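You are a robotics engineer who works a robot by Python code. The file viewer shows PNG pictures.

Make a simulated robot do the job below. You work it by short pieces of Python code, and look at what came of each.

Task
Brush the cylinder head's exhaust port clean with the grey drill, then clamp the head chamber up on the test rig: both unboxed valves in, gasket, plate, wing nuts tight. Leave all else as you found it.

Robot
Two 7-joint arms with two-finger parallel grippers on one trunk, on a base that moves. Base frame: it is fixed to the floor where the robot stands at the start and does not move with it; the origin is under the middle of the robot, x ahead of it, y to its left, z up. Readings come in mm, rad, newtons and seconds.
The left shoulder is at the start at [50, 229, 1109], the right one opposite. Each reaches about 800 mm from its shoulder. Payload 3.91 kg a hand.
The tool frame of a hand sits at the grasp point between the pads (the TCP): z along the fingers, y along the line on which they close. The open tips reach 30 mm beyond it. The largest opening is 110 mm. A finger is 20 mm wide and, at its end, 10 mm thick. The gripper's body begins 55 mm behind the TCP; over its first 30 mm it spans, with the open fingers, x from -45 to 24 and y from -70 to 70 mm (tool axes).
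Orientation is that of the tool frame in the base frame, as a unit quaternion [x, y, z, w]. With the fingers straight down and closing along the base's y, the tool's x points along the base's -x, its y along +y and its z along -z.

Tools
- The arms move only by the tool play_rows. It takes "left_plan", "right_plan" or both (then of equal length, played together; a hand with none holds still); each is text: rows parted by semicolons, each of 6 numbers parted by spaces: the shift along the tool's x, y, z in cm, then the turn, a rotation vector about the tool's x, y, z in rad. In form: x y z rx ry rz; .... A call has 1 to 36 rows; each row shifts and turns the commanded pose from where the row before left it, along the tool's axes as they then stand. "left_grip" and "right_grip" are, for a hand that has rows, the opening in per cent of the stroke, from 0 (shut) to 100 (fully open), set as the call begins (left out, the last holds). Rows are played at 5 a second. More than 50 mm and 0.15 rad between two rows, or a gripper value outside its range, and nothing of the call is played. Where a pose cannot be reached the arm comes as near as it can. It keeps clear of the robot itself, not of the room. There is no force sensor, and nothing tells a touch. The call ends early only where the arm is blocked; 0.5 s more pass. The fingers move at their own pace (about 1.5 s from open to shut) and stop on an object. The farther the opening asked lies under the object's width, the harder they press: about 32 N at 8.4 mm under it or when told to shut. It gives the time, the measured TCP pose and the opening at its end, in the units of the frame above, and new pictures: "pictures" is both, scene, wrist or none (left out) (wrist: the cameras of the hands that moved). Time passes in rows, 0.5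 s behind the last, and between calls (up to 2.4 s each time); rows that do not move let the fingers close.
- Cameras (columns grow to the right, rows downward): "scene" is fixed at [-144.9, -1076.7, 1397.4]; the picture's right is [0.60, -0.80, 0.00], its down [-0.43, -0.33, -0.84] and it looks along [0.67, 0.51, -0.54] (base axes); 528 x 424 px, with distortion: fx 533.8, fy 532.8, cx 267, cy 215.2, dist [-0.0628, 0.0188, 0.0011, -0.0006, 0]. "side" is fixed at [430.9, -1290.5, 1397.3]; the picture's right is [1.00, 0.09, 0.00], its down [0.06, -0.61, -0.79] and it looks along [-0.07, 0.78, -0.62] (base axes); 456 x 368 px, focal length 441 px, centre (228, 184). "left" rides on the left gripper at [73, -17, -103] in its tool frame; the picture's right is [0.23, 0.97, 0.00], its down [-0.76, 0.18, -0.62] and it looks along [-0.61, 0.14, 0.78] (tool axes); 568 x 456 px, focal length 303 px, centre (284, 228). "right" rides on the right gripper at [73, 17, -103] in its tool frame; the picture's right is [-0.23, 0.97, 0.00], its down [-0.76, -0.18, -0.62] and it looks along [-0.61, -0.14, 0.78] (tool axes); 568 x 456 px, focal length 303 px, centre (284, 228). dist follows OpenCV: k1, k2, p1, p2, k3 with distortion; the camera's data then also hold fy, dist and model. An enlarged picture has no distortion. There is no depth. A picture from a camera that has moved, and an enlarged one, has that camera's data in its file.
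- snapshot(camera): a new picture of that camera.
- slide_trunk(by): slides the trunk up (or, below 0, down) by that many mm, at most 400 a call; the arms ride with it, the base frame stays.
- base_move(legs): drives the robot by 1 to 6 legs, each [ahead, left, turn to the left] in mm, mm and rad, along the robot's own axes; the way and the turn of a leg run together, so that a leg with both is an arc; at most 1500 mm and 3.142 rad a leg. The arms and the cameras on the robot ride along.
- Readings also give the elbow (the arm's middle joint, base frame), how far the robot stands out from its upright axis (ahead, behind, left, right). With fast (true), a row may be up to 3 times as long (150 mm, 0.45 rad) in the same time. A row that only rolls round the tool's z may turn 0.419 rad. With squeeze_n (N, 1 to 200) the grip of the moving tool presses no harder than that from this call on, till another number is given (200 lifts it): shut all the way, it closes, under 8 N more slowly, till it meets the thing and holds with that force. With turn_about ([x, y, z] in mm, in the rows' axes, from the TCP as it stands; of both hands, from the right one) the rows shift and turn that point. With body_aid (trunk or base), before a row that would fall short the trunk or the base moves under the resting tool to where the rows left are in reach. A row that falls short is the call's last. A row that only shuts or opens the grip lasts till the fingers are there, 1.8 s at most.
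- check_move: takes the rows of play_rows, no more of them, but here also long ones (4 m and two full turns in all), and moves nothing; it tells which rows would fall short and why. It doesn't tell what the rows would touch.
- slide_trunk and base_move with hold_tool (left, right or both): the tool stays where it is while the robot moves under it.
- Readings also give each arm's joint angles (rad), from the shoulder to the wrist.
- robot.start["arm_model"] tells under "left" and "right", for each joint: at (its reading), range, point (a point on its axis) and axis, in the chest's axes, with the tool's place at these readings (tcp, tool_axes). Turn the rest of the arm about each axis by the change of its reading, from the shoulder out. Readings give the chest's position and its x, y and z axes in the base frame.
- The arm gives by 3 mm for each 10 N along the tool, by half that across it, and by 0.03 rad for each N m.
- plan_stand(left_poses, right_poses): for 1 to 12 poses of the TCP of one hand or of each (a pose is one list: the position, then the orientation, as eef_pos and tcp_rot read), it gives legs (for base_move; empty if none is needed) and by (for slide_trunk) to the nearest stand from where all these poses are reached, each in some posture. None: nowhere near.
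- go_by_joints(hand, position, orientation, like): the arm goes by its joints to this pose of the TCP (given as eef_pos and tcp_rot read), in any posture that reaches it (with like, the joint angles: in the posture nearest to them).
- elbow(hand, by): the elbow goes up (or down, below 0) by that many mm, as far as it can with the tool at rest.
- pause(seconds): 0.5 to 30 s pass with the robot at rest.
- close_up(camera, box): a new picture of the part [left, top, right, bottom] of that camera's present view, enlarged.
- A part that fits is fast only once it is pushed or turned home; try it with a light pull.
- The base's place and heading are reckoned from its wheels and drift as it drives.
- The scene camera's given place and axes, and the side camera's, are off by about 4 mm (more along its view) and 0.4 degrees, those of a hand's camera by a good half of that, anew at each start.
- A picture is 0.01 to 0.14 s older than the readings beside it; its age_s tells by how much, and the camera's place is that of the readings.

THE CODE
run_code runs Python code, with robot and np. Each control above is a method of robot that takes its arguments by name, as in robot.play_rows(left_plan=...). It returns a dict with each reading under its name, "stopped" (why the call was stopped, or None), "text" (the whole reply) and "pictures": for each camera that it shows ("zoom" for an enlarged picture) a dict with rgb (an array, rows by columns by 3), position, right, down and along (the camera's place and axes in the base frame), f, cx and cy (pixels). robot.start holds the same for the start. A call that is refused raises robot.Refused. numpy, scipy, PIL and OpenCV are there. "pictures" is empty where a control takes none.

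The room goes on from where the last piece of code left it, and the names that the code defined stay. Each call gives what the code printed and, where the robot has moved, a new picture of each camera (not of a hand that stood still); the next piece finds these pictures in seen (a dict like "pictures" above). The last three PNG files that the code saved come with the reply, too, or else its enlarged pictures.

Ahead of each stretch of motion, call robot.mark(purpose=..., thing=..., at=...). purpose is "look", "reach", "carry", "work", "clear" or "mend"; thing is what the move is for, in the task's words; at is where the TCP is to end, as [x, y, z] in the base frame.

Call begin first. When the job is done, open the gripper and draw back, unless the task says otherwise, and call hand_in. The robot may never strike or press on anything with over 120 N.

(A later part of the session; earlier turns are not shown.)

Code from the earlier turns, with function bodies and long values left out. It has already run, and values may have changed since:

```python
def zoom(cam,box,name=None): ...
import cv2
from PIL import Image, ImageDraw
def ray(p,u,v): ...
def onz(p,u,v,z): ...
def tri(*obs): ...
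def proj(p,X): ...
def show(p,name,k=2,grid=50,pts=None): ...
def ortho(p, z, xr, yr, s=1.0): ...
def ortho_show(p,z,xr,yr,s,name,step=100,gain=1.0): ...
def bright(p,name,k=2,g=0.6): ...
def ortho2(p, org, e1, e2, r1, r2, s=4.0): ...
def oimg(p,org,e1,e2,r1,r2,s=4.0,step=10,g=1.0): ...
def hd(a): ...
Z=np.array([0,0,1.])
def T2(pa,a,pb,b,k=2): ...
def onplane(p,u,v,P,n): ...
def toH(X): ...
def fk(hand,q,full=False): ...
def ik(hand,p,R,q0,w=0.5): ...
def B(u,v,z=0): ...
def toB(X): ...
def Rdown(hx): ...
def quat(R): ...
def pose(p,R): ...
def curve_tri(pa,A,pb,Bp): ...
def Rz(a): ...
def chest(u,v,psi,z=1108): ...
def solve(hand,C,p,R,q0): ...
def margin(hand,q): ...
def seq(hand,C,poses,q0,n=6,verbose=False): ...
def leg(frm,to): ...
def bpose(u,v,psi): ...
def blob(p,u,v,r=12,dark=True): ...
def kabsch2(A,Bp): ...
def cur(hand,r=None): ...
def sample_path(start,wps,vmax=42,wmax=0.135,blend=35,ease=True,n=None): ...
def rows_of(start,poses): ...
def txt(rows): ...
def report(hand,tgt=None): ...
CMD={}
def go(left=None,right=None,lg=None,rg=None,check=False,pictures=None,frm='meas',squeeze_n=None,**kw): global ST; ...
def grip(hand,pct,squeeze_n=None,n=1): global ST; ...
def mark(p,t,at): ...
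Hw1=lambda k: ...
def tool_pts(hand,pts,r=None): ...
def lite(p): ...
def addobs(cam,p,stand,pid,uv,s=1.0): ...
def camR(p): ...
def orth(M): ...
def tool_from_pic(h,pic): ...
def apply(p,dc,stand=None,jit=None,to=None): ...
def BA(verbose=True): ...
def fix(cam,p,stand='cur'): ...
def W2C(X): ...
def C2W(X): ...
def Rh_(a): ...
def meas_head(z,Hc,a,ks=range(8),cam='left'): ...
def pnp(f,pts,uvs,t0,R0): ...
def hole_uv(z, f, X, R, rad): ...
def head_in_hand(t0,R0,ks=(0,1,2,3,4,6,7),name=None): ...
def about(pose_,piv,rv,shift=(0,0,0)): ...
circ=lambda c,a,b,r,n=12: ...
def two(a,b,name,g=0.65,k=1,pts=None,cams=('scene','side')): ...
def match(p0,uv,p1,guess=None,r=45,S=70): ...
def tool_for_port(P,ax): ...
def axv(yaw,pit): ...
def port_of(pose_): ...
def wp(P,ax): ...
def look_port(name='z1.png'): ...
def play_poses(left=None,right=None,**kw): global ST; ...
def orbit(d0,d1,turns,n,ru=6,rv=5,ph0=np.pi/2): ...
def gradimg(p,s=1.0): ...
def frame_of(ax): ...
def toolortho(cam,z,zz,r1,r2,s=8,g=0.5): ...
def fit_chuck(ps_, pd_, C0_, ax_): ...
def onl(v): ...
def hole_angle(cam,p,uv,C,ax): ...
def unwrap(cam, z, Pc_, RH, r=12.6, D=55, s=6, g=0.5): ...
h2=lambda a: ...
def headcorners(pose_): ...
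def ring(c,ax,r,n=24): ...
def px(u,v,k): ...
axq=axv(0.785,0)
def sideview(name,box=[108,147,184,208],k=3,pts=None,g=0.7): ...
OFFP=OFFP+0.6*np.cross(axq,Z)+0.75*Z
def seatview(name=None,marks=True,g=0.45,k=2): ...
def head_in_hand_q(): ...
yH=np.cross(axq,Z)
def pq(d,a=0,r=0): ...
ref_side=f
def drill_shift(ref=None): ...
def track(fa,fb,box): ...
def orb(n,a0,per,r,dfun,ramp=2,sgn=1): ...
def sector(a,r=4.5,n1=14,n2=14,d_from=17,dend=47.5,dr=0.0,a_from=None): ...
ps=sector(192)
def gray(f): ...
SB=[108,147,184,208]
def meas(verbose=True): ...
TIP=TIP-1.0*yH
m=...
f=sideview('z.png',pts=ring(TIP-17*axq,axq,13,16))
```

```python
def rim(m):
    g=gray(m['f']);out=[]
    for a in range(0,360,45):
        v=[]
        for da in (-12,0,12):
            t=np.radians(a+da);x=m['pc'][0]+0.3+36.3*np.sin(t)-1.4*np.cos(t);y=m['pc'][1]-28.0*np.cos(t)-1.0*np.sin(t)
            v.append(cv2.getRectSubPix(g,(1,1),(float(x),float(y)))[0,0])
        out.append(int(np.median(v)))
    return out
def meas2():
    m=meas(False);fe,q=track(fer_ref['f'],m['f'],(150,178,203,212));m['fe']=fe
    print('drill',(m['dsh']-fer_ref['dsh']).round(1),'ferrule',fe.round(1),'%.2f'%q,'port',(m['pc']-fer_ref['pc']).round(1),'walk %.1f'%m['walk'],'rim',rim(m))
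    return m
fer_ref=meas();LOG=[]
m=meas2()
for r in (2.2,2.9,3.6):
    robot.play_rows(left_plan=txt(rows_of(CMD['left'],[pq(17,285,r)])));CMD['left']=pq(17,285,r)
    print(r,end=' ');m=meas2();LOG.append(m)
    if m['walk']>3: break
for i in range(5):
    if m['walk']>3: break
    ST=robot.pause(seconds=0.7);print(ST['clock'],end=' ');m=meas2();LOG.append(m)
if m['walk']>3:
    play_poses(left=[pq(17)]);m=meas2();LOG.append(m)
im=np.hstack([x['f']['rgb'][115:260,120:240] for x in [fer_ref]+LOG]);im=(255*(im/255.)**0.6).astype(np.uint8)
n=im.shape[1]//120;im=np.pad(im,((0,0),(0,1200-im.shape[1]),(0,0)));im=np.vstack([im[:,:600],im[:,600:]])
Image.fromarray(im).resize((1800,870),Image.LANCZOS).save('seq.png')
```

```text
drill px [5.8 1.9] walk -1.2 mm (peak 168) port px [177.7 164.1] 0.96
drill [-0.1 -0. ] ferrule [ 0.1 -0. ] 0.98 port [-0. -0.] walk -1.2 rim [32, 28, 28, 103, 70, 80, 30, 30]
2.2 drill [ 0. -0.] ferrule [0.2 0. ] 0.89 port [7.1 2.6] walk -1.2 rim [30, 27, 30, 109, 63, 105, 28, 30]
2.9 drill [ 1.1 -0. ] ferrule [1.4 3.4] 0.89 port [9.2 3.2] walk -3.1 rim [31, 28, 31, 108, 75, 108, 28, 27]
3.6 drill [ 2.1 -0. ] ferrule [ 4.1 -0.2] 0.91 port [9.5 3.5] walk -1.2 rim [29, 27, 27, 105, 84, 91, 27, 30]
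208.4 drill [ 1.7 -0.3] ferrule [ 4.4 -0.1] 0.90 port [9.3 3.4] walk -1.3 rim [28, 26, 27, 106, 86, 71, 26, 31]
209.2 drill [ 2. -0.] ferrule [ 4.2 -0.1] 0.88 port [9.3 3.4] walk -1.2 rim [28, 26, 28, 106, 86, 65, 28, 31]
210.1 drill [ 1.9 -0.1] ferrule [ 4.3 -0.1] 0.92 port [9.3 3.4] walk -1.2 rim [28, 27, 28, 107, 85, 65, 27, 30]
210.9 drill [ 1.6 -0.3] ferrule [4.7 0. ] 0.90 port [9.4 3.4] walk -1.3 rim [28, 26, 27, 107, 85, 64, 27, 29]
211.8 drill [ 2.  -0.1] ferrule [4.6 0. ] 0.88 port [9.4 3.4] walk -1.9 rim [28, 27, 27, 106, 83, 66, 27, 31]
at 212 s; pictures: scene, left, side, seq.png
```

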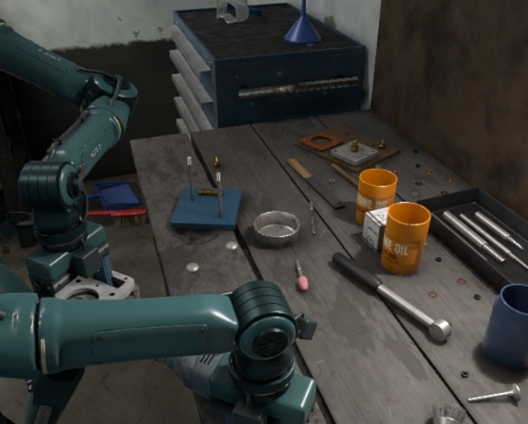

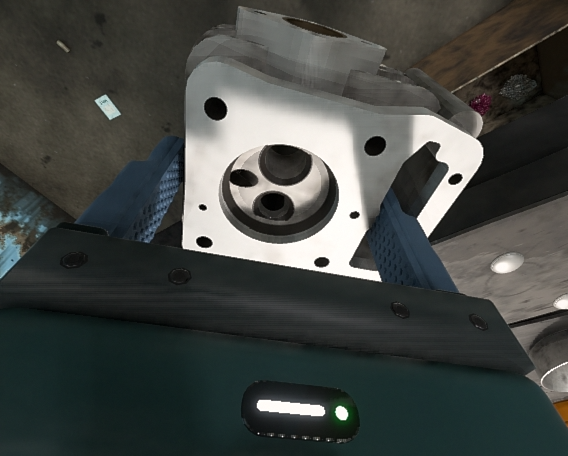

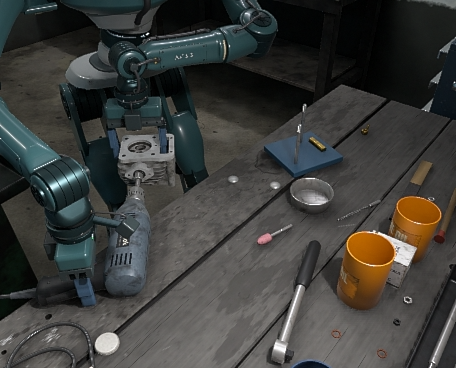

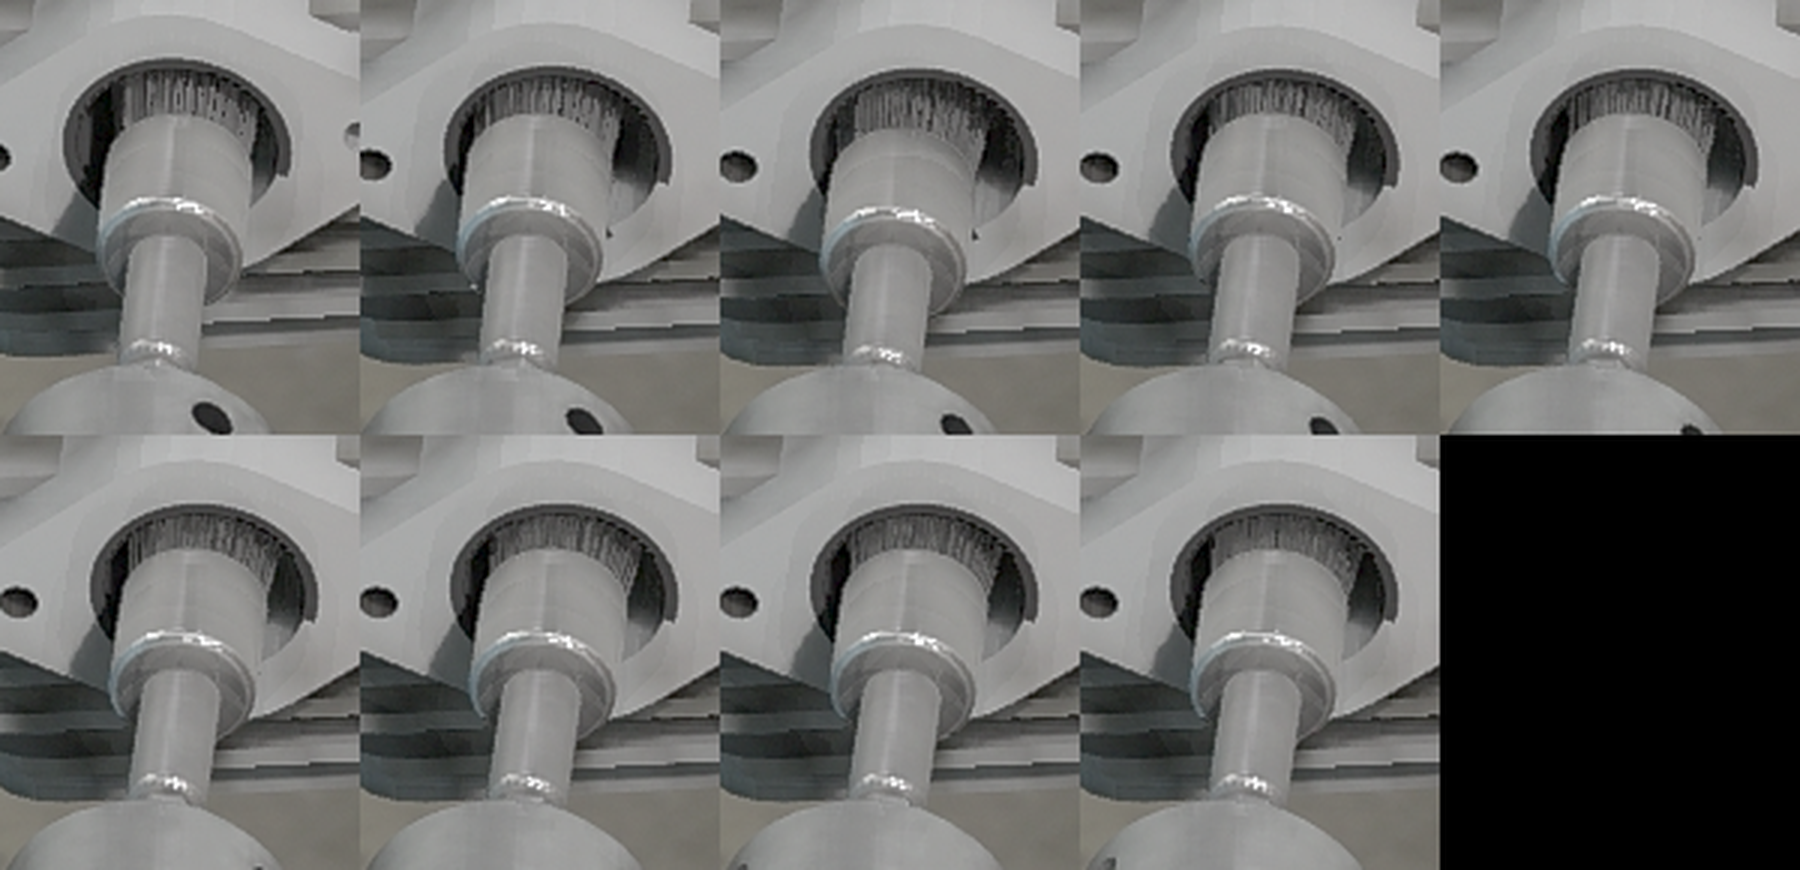

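```python
def strip(LOG,name='seq.png'):
    im=np.hstack([x['f']['rgb'][115:260,120:260] for x in LOG]);im=(255*(im/255.)**0.6).astype(np.uint8)
    n=len(LOG);rows=(n+4)//5;im=np.pad(im,((0,0),(0,700*rows-im.shape[1]),(0,0)));im=np.vstack([im[:,700*i:700*(i+1)] for i in range(rows)])
    Image.fromarray(im).resize((im.shape[1]*5//2,im.shape[0]*5//2),Image.LANCZOS).save(name)
def step(ps):
    global ST
    ST=robot.play_rows(left_plan=txt(rows_of(CMD['left'],ps)));CMD['left']=ps[-1]
def pxy(d,x,y): return wp(TIP-d*axq-x*yH-y*Z,axq)   # brush offset in the port: x to the tunnel side, y up
LOG=[];x=-3.5
for i in range(10):
    df=m['fe']-np.array([2.1,1.0])*(m['dsh']-fer_ref['dsh'])
    if np.linalg.norm(df)<2.0 and x>-11: x-=1.0;step([pxy(17,x,0.9)])
    else: ST=robot.pause(seconds=0.6)
    print(ST['clock'],x,end=' ');m=meas2();LOG.append(m)
    if m['walk']>3 or rim(m)[6]>60: break
if m['walk']>3:
    step([pxy(17,x+3,0)]);m=meas2();LOG.append(m)
strip(LOG)
```

```text
214.4 -4.5 drill [ 1.8 -0.1] ferrule [2.5 0.3] 0.85 port [11.2  2.2] walk -1.9 rim [28, 27, 29, 109, 81, 100, 28, 23]
215.2 -5.5 drill [ 4.1 -0.1] ferrule [5.  1.5] 0.90 port [14.1  1.3] walk -1.9 rim [30, 28, 31, 108, 76, 103, 27, 25]
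215.9 -5.5 drill [ 2.1 -0.7] ferrule [5.9 0.8] 0.92 port [14.9  2.4] walk -2.3 rim [29, 28, 31, 107, 75, 97, 28, 26]
216.7 -5.5 drill [ 3.5 -0.4] ferrule [5.9 0.8] 0.90 port [14.6  2.2] walk -2.1 rim [29, 29, 31, 109, 78, 93, 27, 25]
217.4 -6.5 drill [ 4.1 -0.1] ferrule [6.4 0.5] 0.87 port [15.4  0.6] walk -1.9 rim [30, 28, 29, 107, 71, 86, 26, 29]
218.2 -6.5 drill [ 4.3 -0.2] ferrule [5.8 0.3] 0.89 port [15.6  2.5] walk -1.3 rim [29, 29, 32, 107, 79, 91, 27, 28]
218.9 -6.5 drill [ 2.5 -0.8] ferrule [5.9 0.4] 0.89 port [15.4  2.5] walk -2.3 rim [29, 28, 29, 106, 73, 83, 26, 28]
219.6 -7.5 drill [ 3.7 -0.7] ferrule [6.9 0.1] 0.89 port [16.  1.] walk -1.6 rim [29, 26, 32, 109, 74, 88, 27, 29]
220.2 -8.5 drill [ 6.7 -0.4] ferrule [9.9 2.8] 0.91 port [19.3  0.7] walk -2.7 rim [31, 30, 30, 106, 73, 110, 25, 30]
221.0 -8.5 drill [ 7.3 -0.2] ferrule [10.1 -1.3] 0.86 port [19.6  0.5] walk 0.0 rim [27, 32, 30, 103, 69, 92, 28, 28]
at 221 s; pictures: scene, left, side, seq.png
```

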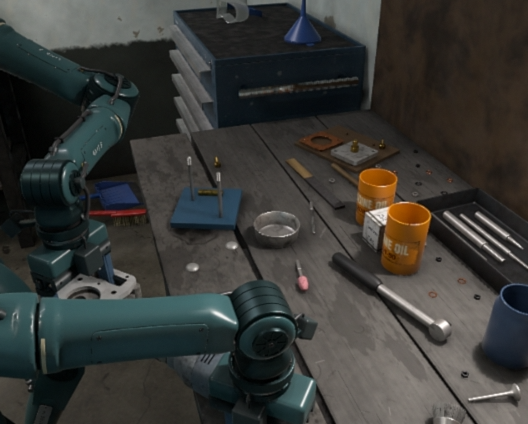

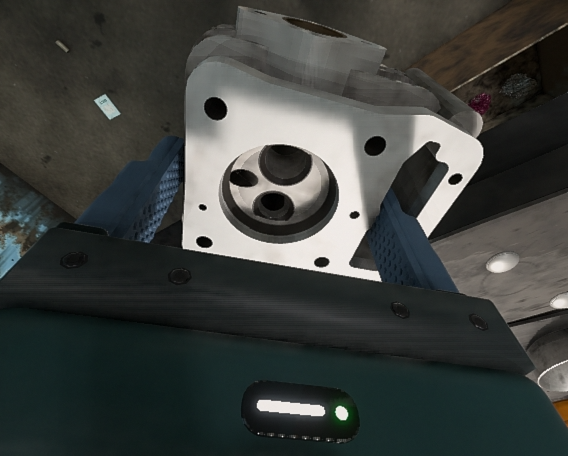

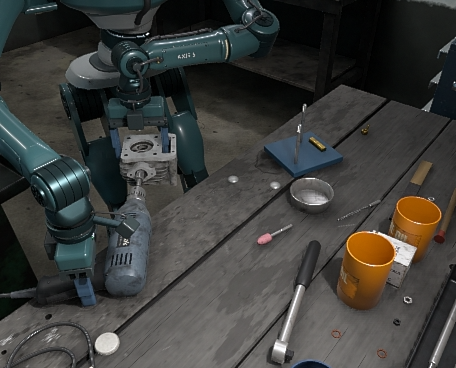

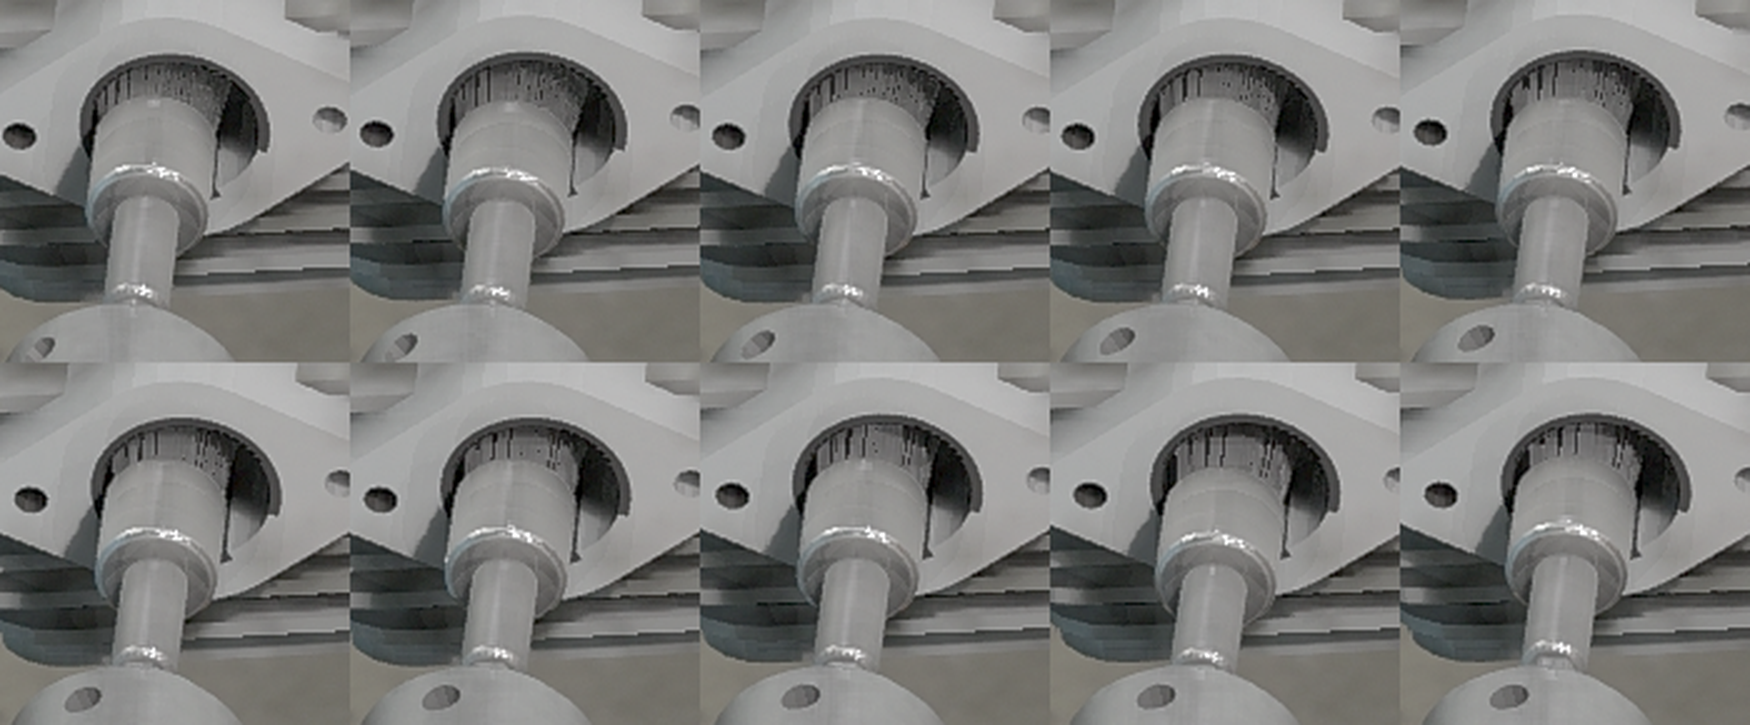

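```python
def phase(m):
    g=gray(m['f']);return None
LOG=[];m=meas2();LOG.append(m)
if m['walk']<4:
    step([pxy(23,x,1.5),pxy(29,x,1.5)]);print(ST['clock'],end=' ');m=meas2();LOG.append(m)
    for i in range(8):
        if m['walk']>4 or rim(m)[6]>60: break
        ST=robot.pause(seconds=0.6);print(ST['clock'],end=' ');m=meas2();LOG.append(m)
if m['walk']>4:
    step([pxy(29,x+3.5,0)]);m=meas2();LOG.append(m)
strip(LOG)
```

```text
drill [8. 0.] ferrule [12.1 -6.2] 0.84 port [20.3  0.7] walk 2.8 rim [27, 28, 30, 105, 85, 91, 25, 29]
223.9 drill [ 7.2 -0.1] ferrule [ -1.  127.1] 0.54 port [19.9 24. ] walk 7.3 rim [35, 35, 34, 101, 102, 41, 116, 34]
drill [ 7.3 -0. ] ferrule [ 16.1 -30.3] 0.57 port [ 9.  20.9] walk 14.5 rim [37, 31, 35, 95, 109, 57, 127, 36]
at 225 s; pictures: scene, left, side, seq.png
```

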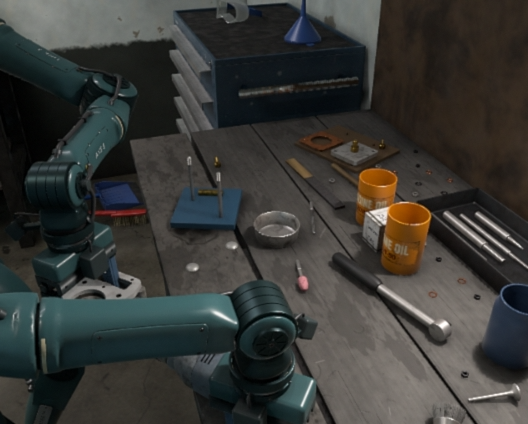

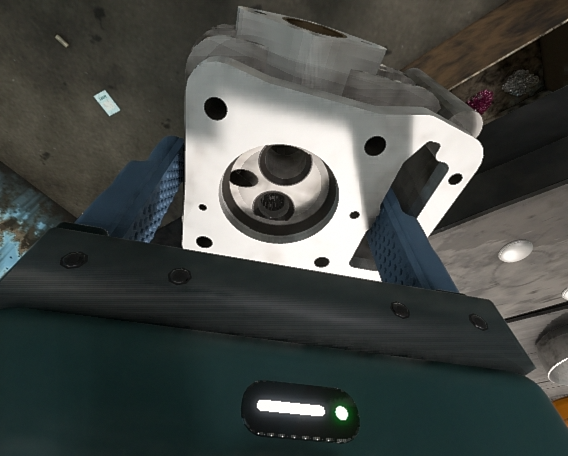

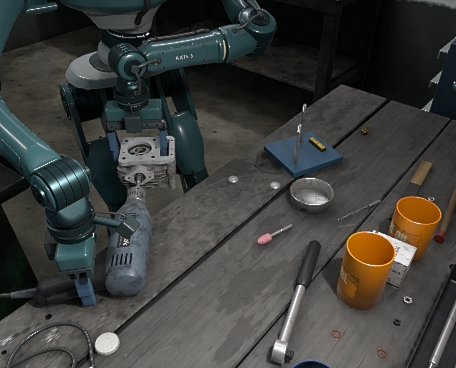

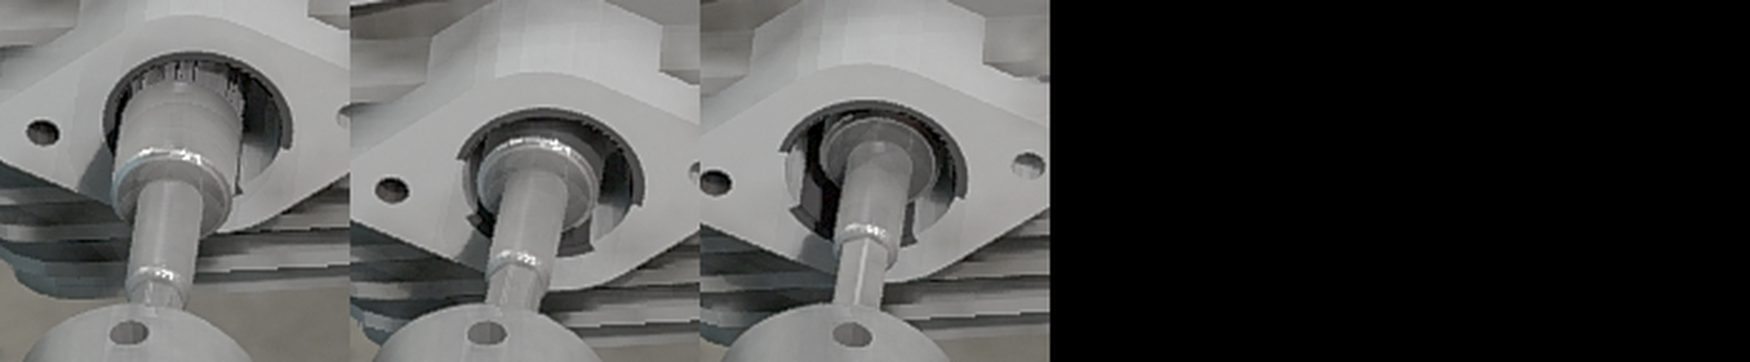

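```python
m=meas2();f=sideview('z.png');s1=seatview('s.png')
```

```text
drill [ 7. -0.] ferrule [152.6  56.5] 0.56 port [ 8.4 20.7] walk 13.2 rim [35, 31, 36, 90, 100, 48, 127, 35]
at 228 s; pictures: z.png, s.png
```

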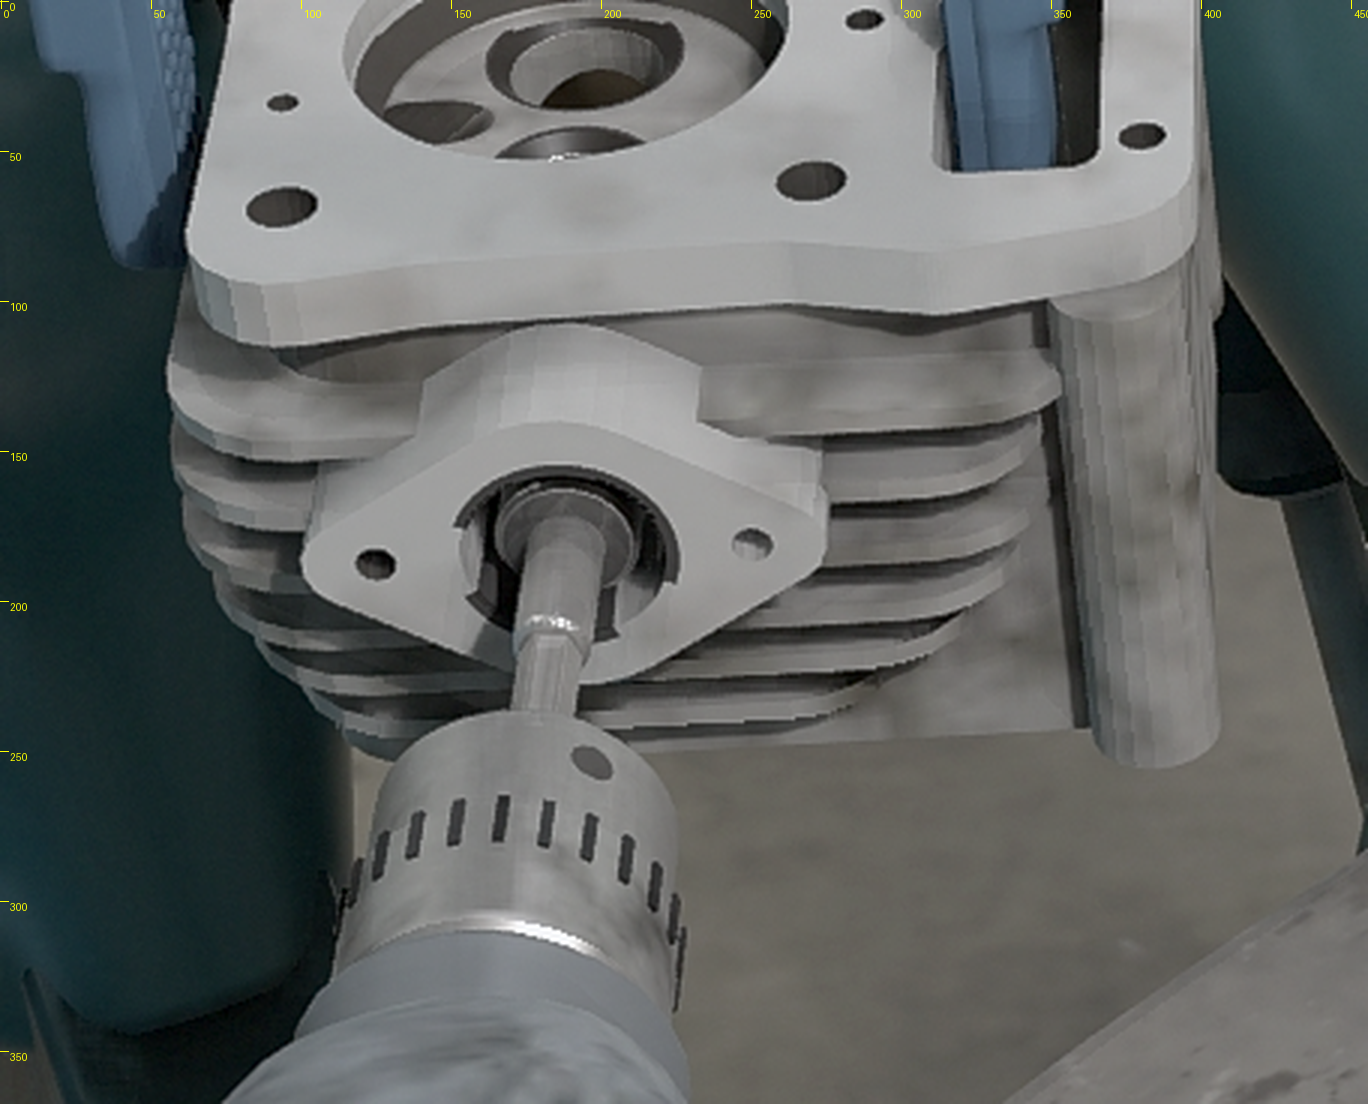

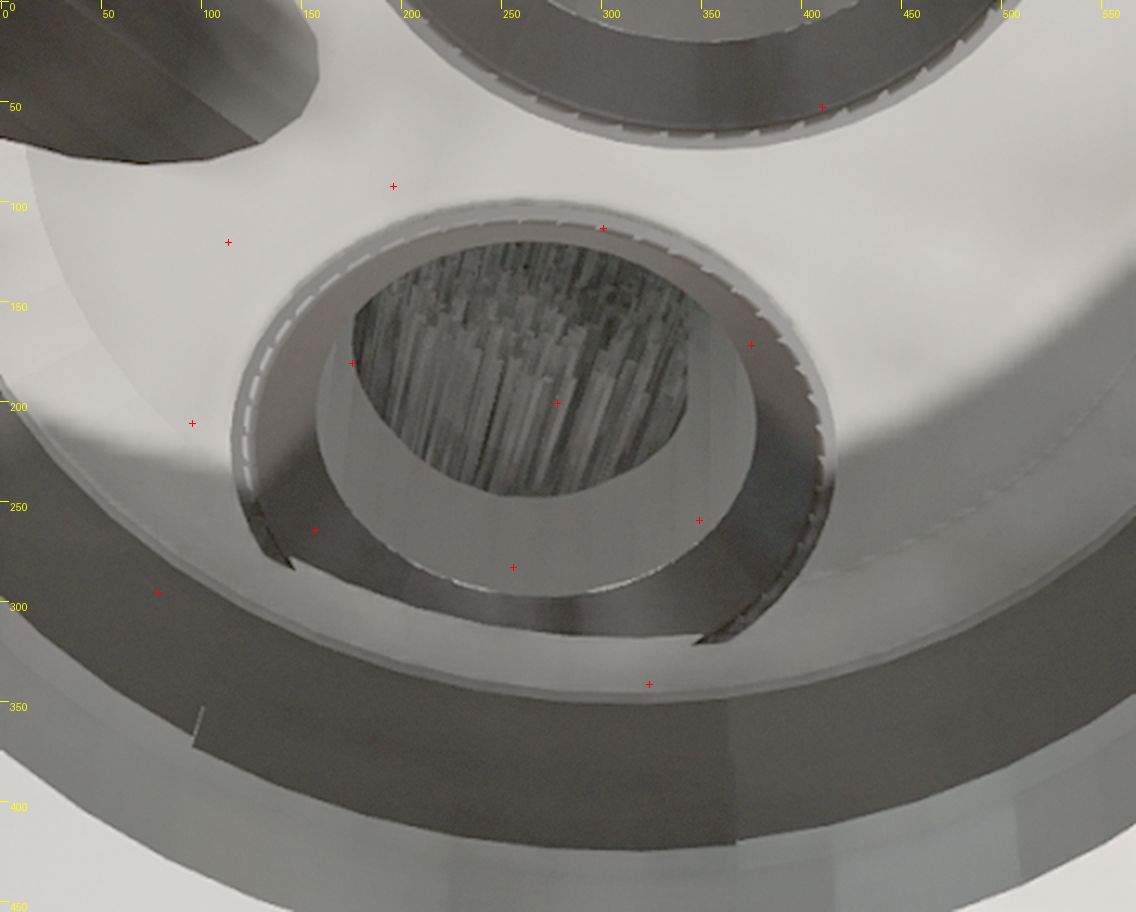

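```python
def meas3(lab=''):
    z=zoom('side',SB);f=fix('side',z);g=gray(f)
    dsh,q=track(ref_side,f,(75,325,225,366))     # grey nose of the drill only
    ps_,q2=track(ref_side,f,(98,112,140,150));pc=np.array([182.0,128.6])+ps_
    cx=int(round(169+1.25*dsh[0]));y0=196
    band=cv2.GaussianBlur(g,(0,0),0.8)[y0:236+int(round(dsh[1]))-3,cx-11:cx+12]
    prof=np.sort(band,1)[:,-8:].mean(1);j=int(np.argmax(prof))
    w=np.clip(band[max(0,j-1):j+2].mean(0)-prof[j]*0.8,0,None);sx=cx-11+(w*np.arange(len(w))).sum()/w.sum()
    walk=(228.5+dsh[1]-(y0+j))/1.53
    m=dict(f=f,dsh=dsh,walk=walk,pc=pc,sx=sx)
    print(lab,'drill',dsh.round(1),'step x %.1f'%sx,'port',pc.round(1),'walk %.1f'%walk,'rim',rim(m))
    return m
def reseat(x,y=0):
    mark('mend',"brush bit back into the chuck",pxy(49.7,x,y)[0])
    d=(TIP-OFFP-port_of(CMD['left']))@axq
    n=max(3,int(np.ceil((49.7-d)/4)))
    step([pxy(d+(49.7-d)*(i+1)/n,x,y) for i in range(n)]);m=meas3('seat')
    for i in range(2):
        if m['walk']>2.5: robot.pause(seconds=0.6);m=meas3('seat')
    mark('work',"brush the exhaust port",pxy(31,x,y)[0])
    return m
m=meas3();m=reseat(-4.6);LOG=[m]
if m['walk']<=2.5:
    x=-0.6
    step([pxy(44,-4.6,0),pxy(36,-3,-0.5),pxy(31,x,-0.8)]);m=meas3('%.1f %.1f'%(ST['clock'],x));LOG.append(m)
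    for i in range(8):
        if m['walk']>2.5 or rim(m)[2]>60: break
        x+=0.5;step([pxy(31,x,-0.8)]);m=meas3('%.1f %.1f'%(ST['clock'],x));LOG.append(m)
    step([pxy(31,x-3.2,0)]);m=meas3('off');LOG.append(m)
strip(LOG)
```

```text
drill [11.4  2. ] step x 187.0 port [186.2 184.7] walk 14.7 rim [34, 31, 36, 95, 100, 42, 128, 35]
seat drill [11.8  2. ] step x 181.9 port [181.2 216.4] walk 3.6 rim [31, 25, 26, 95, 110, 73, 121, 33]
seat drill [11.2  2. ] step x 182.6 port [182.8 220.1] walk 1.6 rim [31, 20, 17, 93, 102, 76, 117, 32]
234.5 -0.6 drill [7.9 2. ] step x 178.8 port [175.8 188.4] walk 2.3 rim [30, 27, 30, 85, 111, 40, 123, 32]
235.3 -0.1 drill [6.8 2. ] step x 177.1 port [172.8 187.9] walk 2.9 rim [31, 22, 29, 89, 111, 63, 123, 34]
off drill [7.1 2. ] step x 177.1 port [181.3 184.8] walk 2.9 rim [34, 27, 33, 90, 107, 7, 114, 32]
at 237 s; pictures: scene, side, seq.png
```

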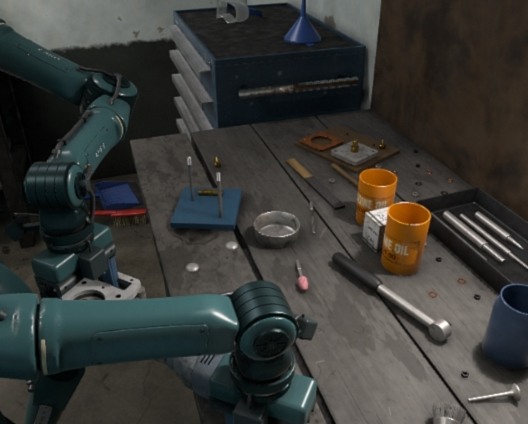

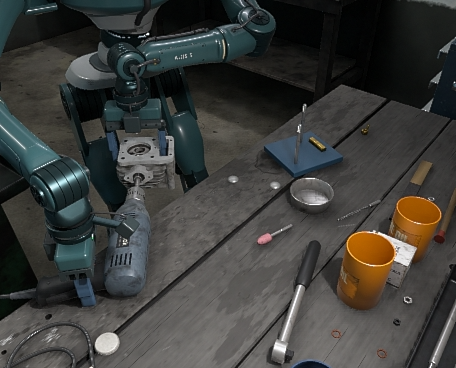

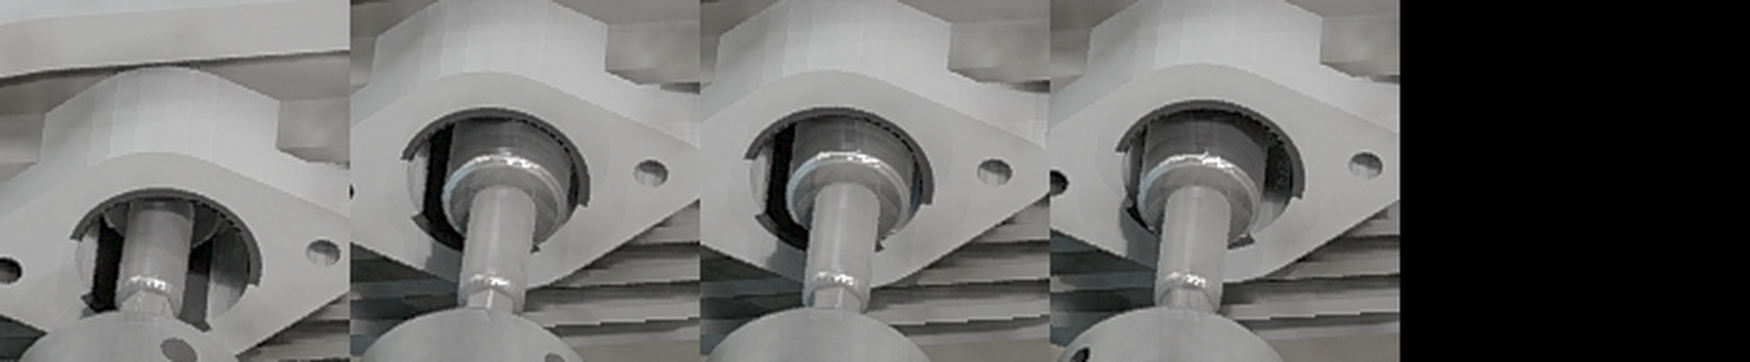

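```python
LOG=[];x=0.0
step([pxy(28,x,-0.8)]);m=meas3('%.1f %.1f'%(ST['clock'],x));LOG.append(m)
for i in range(9):
    if m['walk']>5.5 or rim(m)[2]>60: break
    x+=0.6;step([pxy(28,x,-0.8)]);m=meas3('%.1f %.1f'%(ST['clock'],x));LOG.append(m)
step([pxy(30,x-3.2,0)]);m=meas3('off');LOG.append(m)
strip(LOG)
```

```text
240.1 0.0 drill [7.1 2. ] step x 177.9 port [175.1 180.2] walk 3.6 rim [31, 28, 30, 56, 108, 11, 119, 31]
240.7 0.6 drill [6.1 2. ] step x 175.7 port [171.6 180. ] walk 4.9 rim [31, 22, 30, 53, 110, 17, 123, 32]
241.3 1.2 drill [6.1 2. ] step x 173.4 port [168.1 178.7] walk 12.1 rim [32, 29, 33, 86, 107, 44, 124, 33]
off drill [7. 2.] step x 180.7 port [178.7 185.4] walk 15.4 rim [35, 35, 34, 105, 108, 46, 127, 35]
at 242 s; pictures: scene, side, seq.png
```

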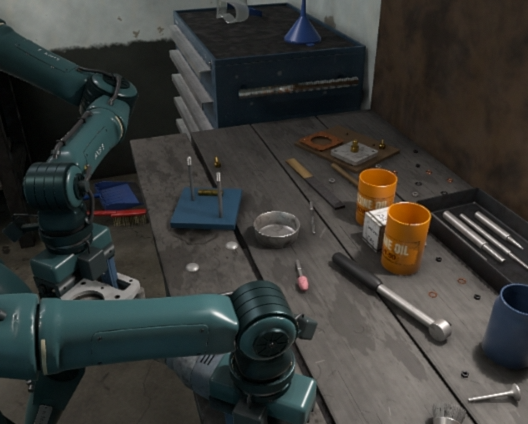

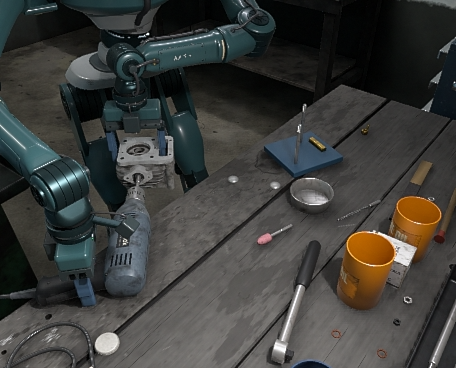

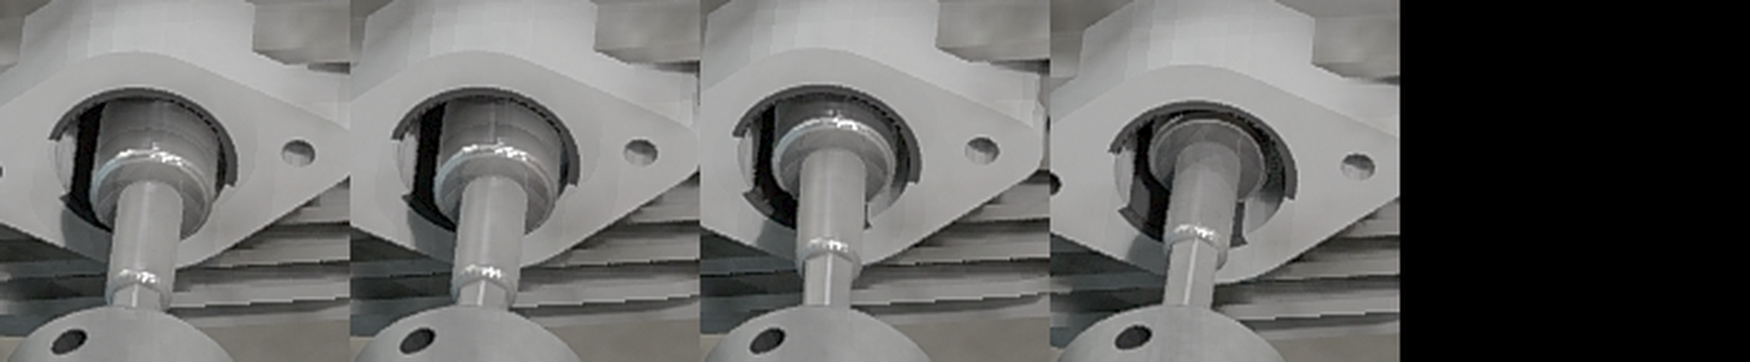

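```python
def rel(m,d):
    ax_=169+1.15*m['dsh'][0]+(0.09+0.0025*m['dsh'][0])*(228.5-m['pc'][1])
    return np.array([(ax_-m['pc'][0])/2.8,(m['pc'][1]-(164.0+(d-17)*1.72+m['dsh'][1]-2.0))/2.35])
def meas4(d,lab=''):
    import io,contextlib
    with contextlib.redirect_stdout(io.StringIO()): m=meas3()
    m['rel']=rel(m,d);m['defl']=m['sx']-(169+1.15*m['dsh'][0])
    print('%.1f'%ST['clock'],lab,'drill',m['dsh'].round(1),'rel',m['rel'].round(1),'defl %.1f walk %.1f'%(m['defl'],m['walk']),'rim',rim(m))
    return m
def wait(s=0.5):
    global ST
    ST=robot.pause(seconds=s)
def reseat(x,y=0,dback=44):
    mark('mend',"brush bit back into the chuck",pxy(50,x,y)[0])
    d=(TIP-OFFP-port_of(CMD['left']))@axq
    n=max(3,int(np.ceil((50.3-d)/4)))
    step([pxy(d+(50.3-d)*(i+1)/n,x,y) for i in range(n)]);m=meas4(48,'seat')
    for i in range(3):
        if m['walk']>1.8: wait();m=meas4(48,'seat')
    mark('work',"brush the exhaust port",pxy(dback,x,y)[0])
    step([pxy(47,x,y),pxy(dback,x,y)]);m=meas4(dback,'back')
    return m
m=meas4(30);x=-2.0+(-m['rel'][0])
m=reseat(x,0,38);LOG=[m]
```

```text
242.0  drill [7.3 2. ] rel [ 1.7 -0.7] defl 2.4 walk 14.7 rim [36, 29, 35, 88, 98, 50, 127, 35]
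246.3 seat drill [9.6 2. ] rel [0.1 0.5] defl 0.2 walk 3.6 rim [31, 21, 28, 95, 107, 65, 118, 32]
246.9 seat drill [9.3 2. ] rel [-0.1  1.6] defl 0.6 walk 0.3 rim [35, 7, 14, 90, 107, 103, 114, 32]
247.9 back drill [10.6  2. ] rel [ 1.3 -1. ] defl -0.0 walk -0.3 rim [35, 21, 32, 81, 102, 47, 126, 32]
at 248 s; pictures: scene, left, side, 351_zoom.png, 353_zoom.png, 355_zoom.png
```

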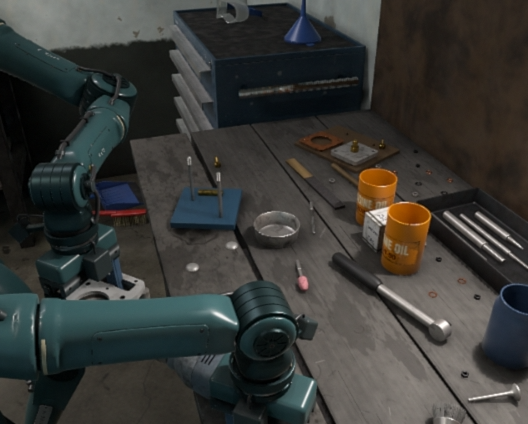

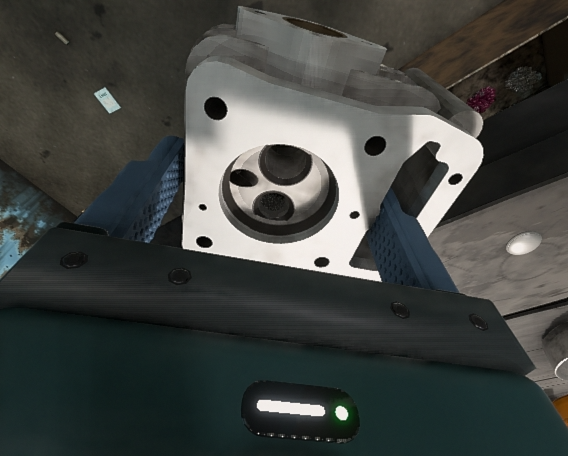

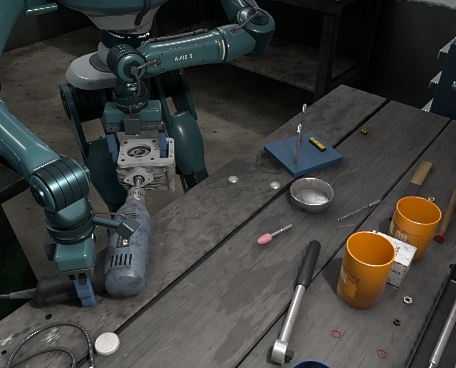

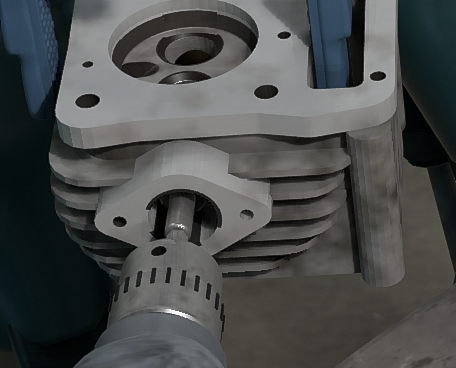

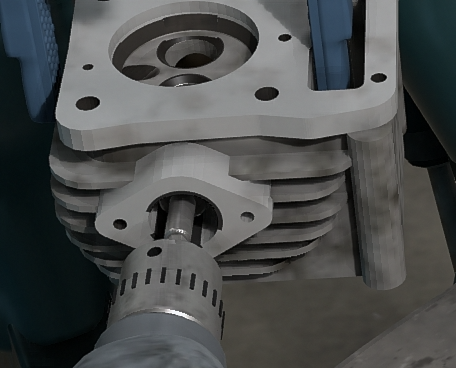

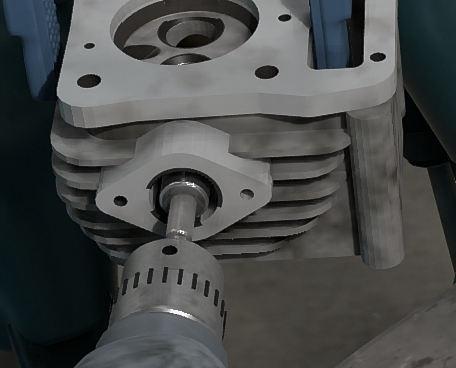

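```python
x=x+(3.2-m['rel'][0]);y=0.3;d=27;LOG=[]
step([pxy(32,x-1,y),pxy(d,x,y)]);t0=ST['clock']
for i in range(19):
    m=meas4(d,'x %.1f'%x);LOG.append(m)
    if m['walk']>2.2 or rim(m)[2]>70: break
    e=3.3-m['rel'][0]
    if abs(e)>0.25: x+=np.clip(e,-0.6,0.6);step([pxy(d,x,y)])
    else: wait(0.6)
step([pxy(d+3,x-3.2,0)]);m=meas4(d+3,'off');LOG.append(m)
strip(LOG)
```

```text
250.7 x -1.8 drill [9.6 2. ] rel [ 2.4 -0.1] defl 0.6 walk -0.3 rim [31, 27, 31, 64, 108, 38, 114, 31]
251.3 x -1.2 drill [9.4 2. ] rel [ 2.5 -0.4] defl -0.1 walk -0.3 rim [31, 30, 30, 65, 106, 33, 115, 32]
251.9 x -0.6 drill [8.3 2. ] rel [ 2.7 -0.2] defl 0.3 walk 0.3 rim [30, 25, 30, 71, 105, 24, 114, 31]
252.3 x 0.0 drill [7.1 2. ] rel [ 2.5 -0.3] defl 0.9 walk 0.3 rim [29, 28, 30, 68, 106, 29, 114, 31]
253.1 x 0.6 drill [7.1 2. ] rel [ 3.7 -0.1] defl -2.1 walk 2.3 rim [30, 25, 30, 78, 116, 15, 114, 33]
254.5 off drill [7.9 2. ] rel [ 0.1 -0.6] defl 2.2 walk 2.3 rim [31, 27, 31, 98, 110, 13, 113, 33]
at 255 s; pictures: scene, left, side, seq.png
```

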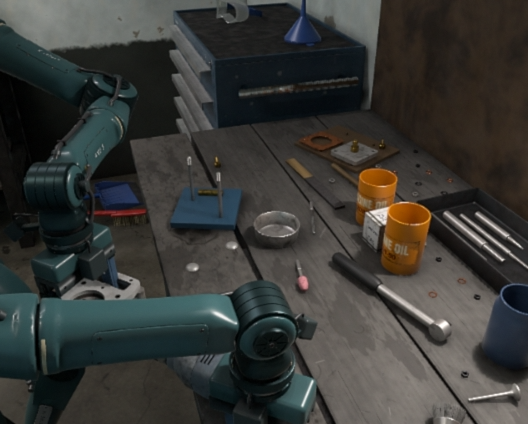

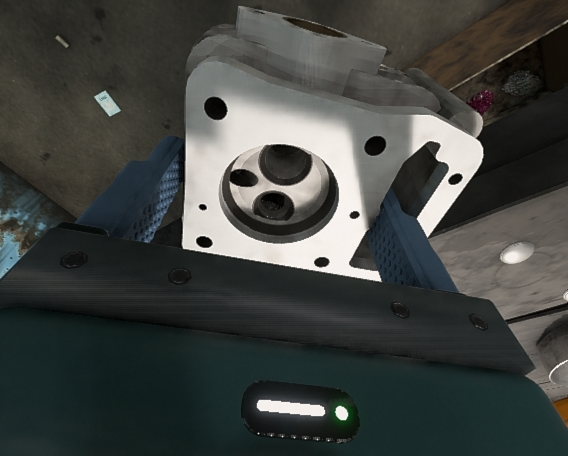

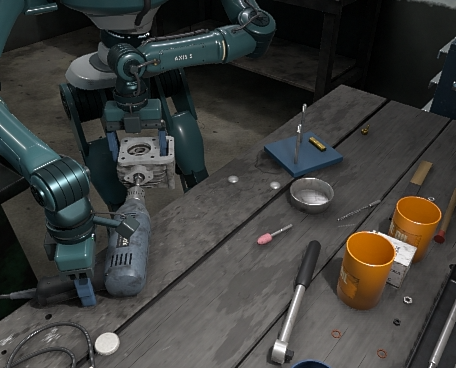

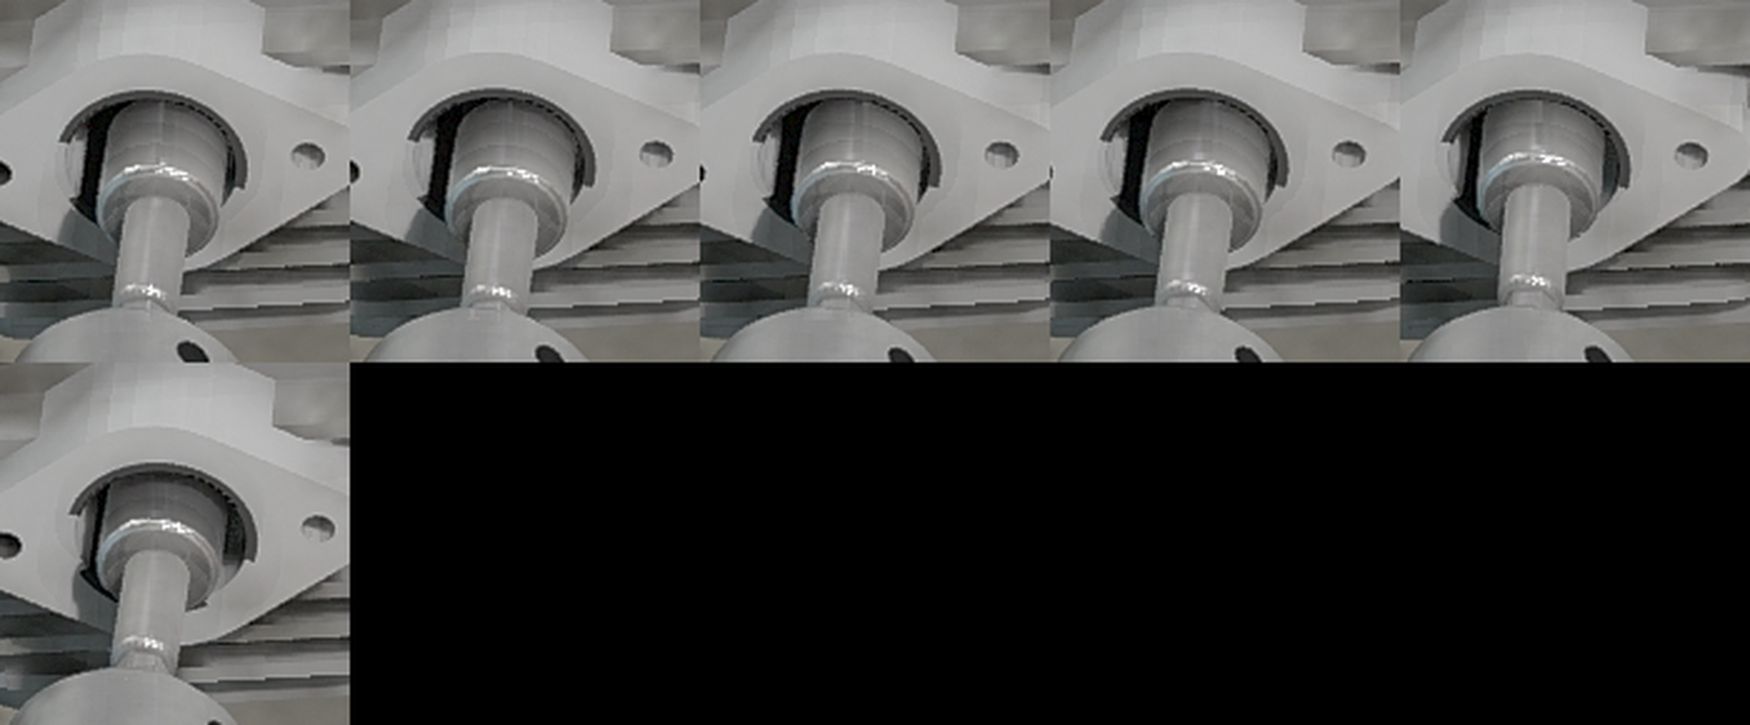

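```python
x=x-3.2-0.8
m=reseat(x,0,36);LOG=[m]
x=x+(-2.0-m['rel'][0]);y=-1.6;d=28
step([pxy(31,x+0.7,y),pxy(d,x,y)]);t0=ST['clock']
for i in range(14):
    m=meas4(d,'x %.1f y %.1f'%(x,y));LOG.append(m)
    r_=rim(m)
    if m['walk']>2.9: break
    n=np.linalg.norm(m['rel'])
    if n<3.1: x-=0.4
    y+=np.clip(0.4*(-1.8-m['rel'][1]),-0.3,0.3)
    step([pxy(d,x,y)])
step([pxy(24,x+1.5,y/2),pxy(19,x+2.2,0)]);m=meas4(19,'off');LOG.append(m)
strip(LOG);s1=seatview('s.png')
```

```text
256.4 seat drill [8.8 2. ] rel [-0.6  0.7] defl 2.0 walk 1.6 rim [33, 13, 16, 90, 107, 91, 115, 32]
257.4 back drill [9.8 2. ] rel [-0.2 -1.6] defl 2.3 walk -0.3 rim [37, 21, 33, 80, 104, 31, 121, 33]
258.3 x -5.2 y -1.6 drill [10.9  1.3] rel [-0.2 -3. ] defl 1.4 walk -0.1 rim [33, 32, 31, 88, 103, 39, 114, 31]
259.1 x -5.6 y -1.3 drill [10.8  2. ] rel [-1.3 -2.4] defl 1.5 walk -0.3 rim [32, 32, 33, 92, 99, 77, 114, 32]
259.5 x -6.0 y -1.1 drill [10.7  2. ] rel [-0.8 -3. ] defl 1.2 walk -0.3 rim [34, 29, 32, 92, 102, 46, 113, 33]
260.0 x -6.0 y -0.8 drill [10.8  2. ] rel [-1. -2.] defl 1.7 walk -0.3 rim [33, 32, 31, 94, 104, 46, 114, 31]
260.5 x -6.4 y -0.7 drill [10.8  2. ] rel [-1.6 -2.3] defl 1.4 walk 0.3 rim [32, 35, 34, 91, 98, 80, 113, 31]
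261.1 x -6.8 y -0.5 drill [11.4  2. ] rel [-2.3 -1.9] defl 1.6 walk -0.3 rim [32, 29, 34, 99, 97, 82, 113, 30]
261.5 x -7.2 y -0.4 drill [11.7  2. ] rel [-2.3 -1.8] defl 1.9 walk -0.3 rim [33, 29, 33, 97, 99, 75, 113, 32]
261.9 x -7.6 y -0.4 drill [11.7  2. ] rel [-2.1 -1.9] defl 1.9 walk -0.3 rim [32, 34, 34, 95, 100, 80, 114, 31]
262.5 x -8.0 y -0.4 drill [12.7  2. ] rel [-2.3 -1.4] defl 2.4 walk -1.0 rim [32, 31, 34, 94, 99, 87, 113, 32]
262.9 x -8.4 y -0.6 drill [13.8  2. ] rel [-2.1 -1.3] defl 2.0 walk -1.0 rim [32, 31, 34, 101, 98, 81, 112, 30]
263.7 x -8.8 y -0.8 drill [16.2  2. ] rel [-1.7 -1.7] defl 1.3 walk -1.0 rim [33, 30, 33, 88, 99, 81, 114, 31]
264.5 x -9.2 y -0.8 drill [16.7  2. ] rel [-2.1 -2.6] defl 2.4 walk -1.0 rim [32, 29, 34, 93, 97, 89, 115, 32]
264.9 x -9.2 y -0.5 drill [16.7  2. ] rel [-2.2 -2.6] defl 2.3 walk -1.0 rim [33, 33, 35, 88, 95, 83, 115, 30]
265.4 x -9.2 y -0.2 drill [16.8  2. ] rel [-2.6 -1.5] defl 1.3 walk -0.3 rim [31, 34, 34, 98, 99, 50, 111, 28]
266.5 off drill [16.5  2. ] rel [-0.5 -1.3] defl 1.9 walk -0.3 rim [30, 28, 28, 106, 69, 60, 113, 30]
at 268 s; pictures: scene, left, side, seq.png, s.png
```

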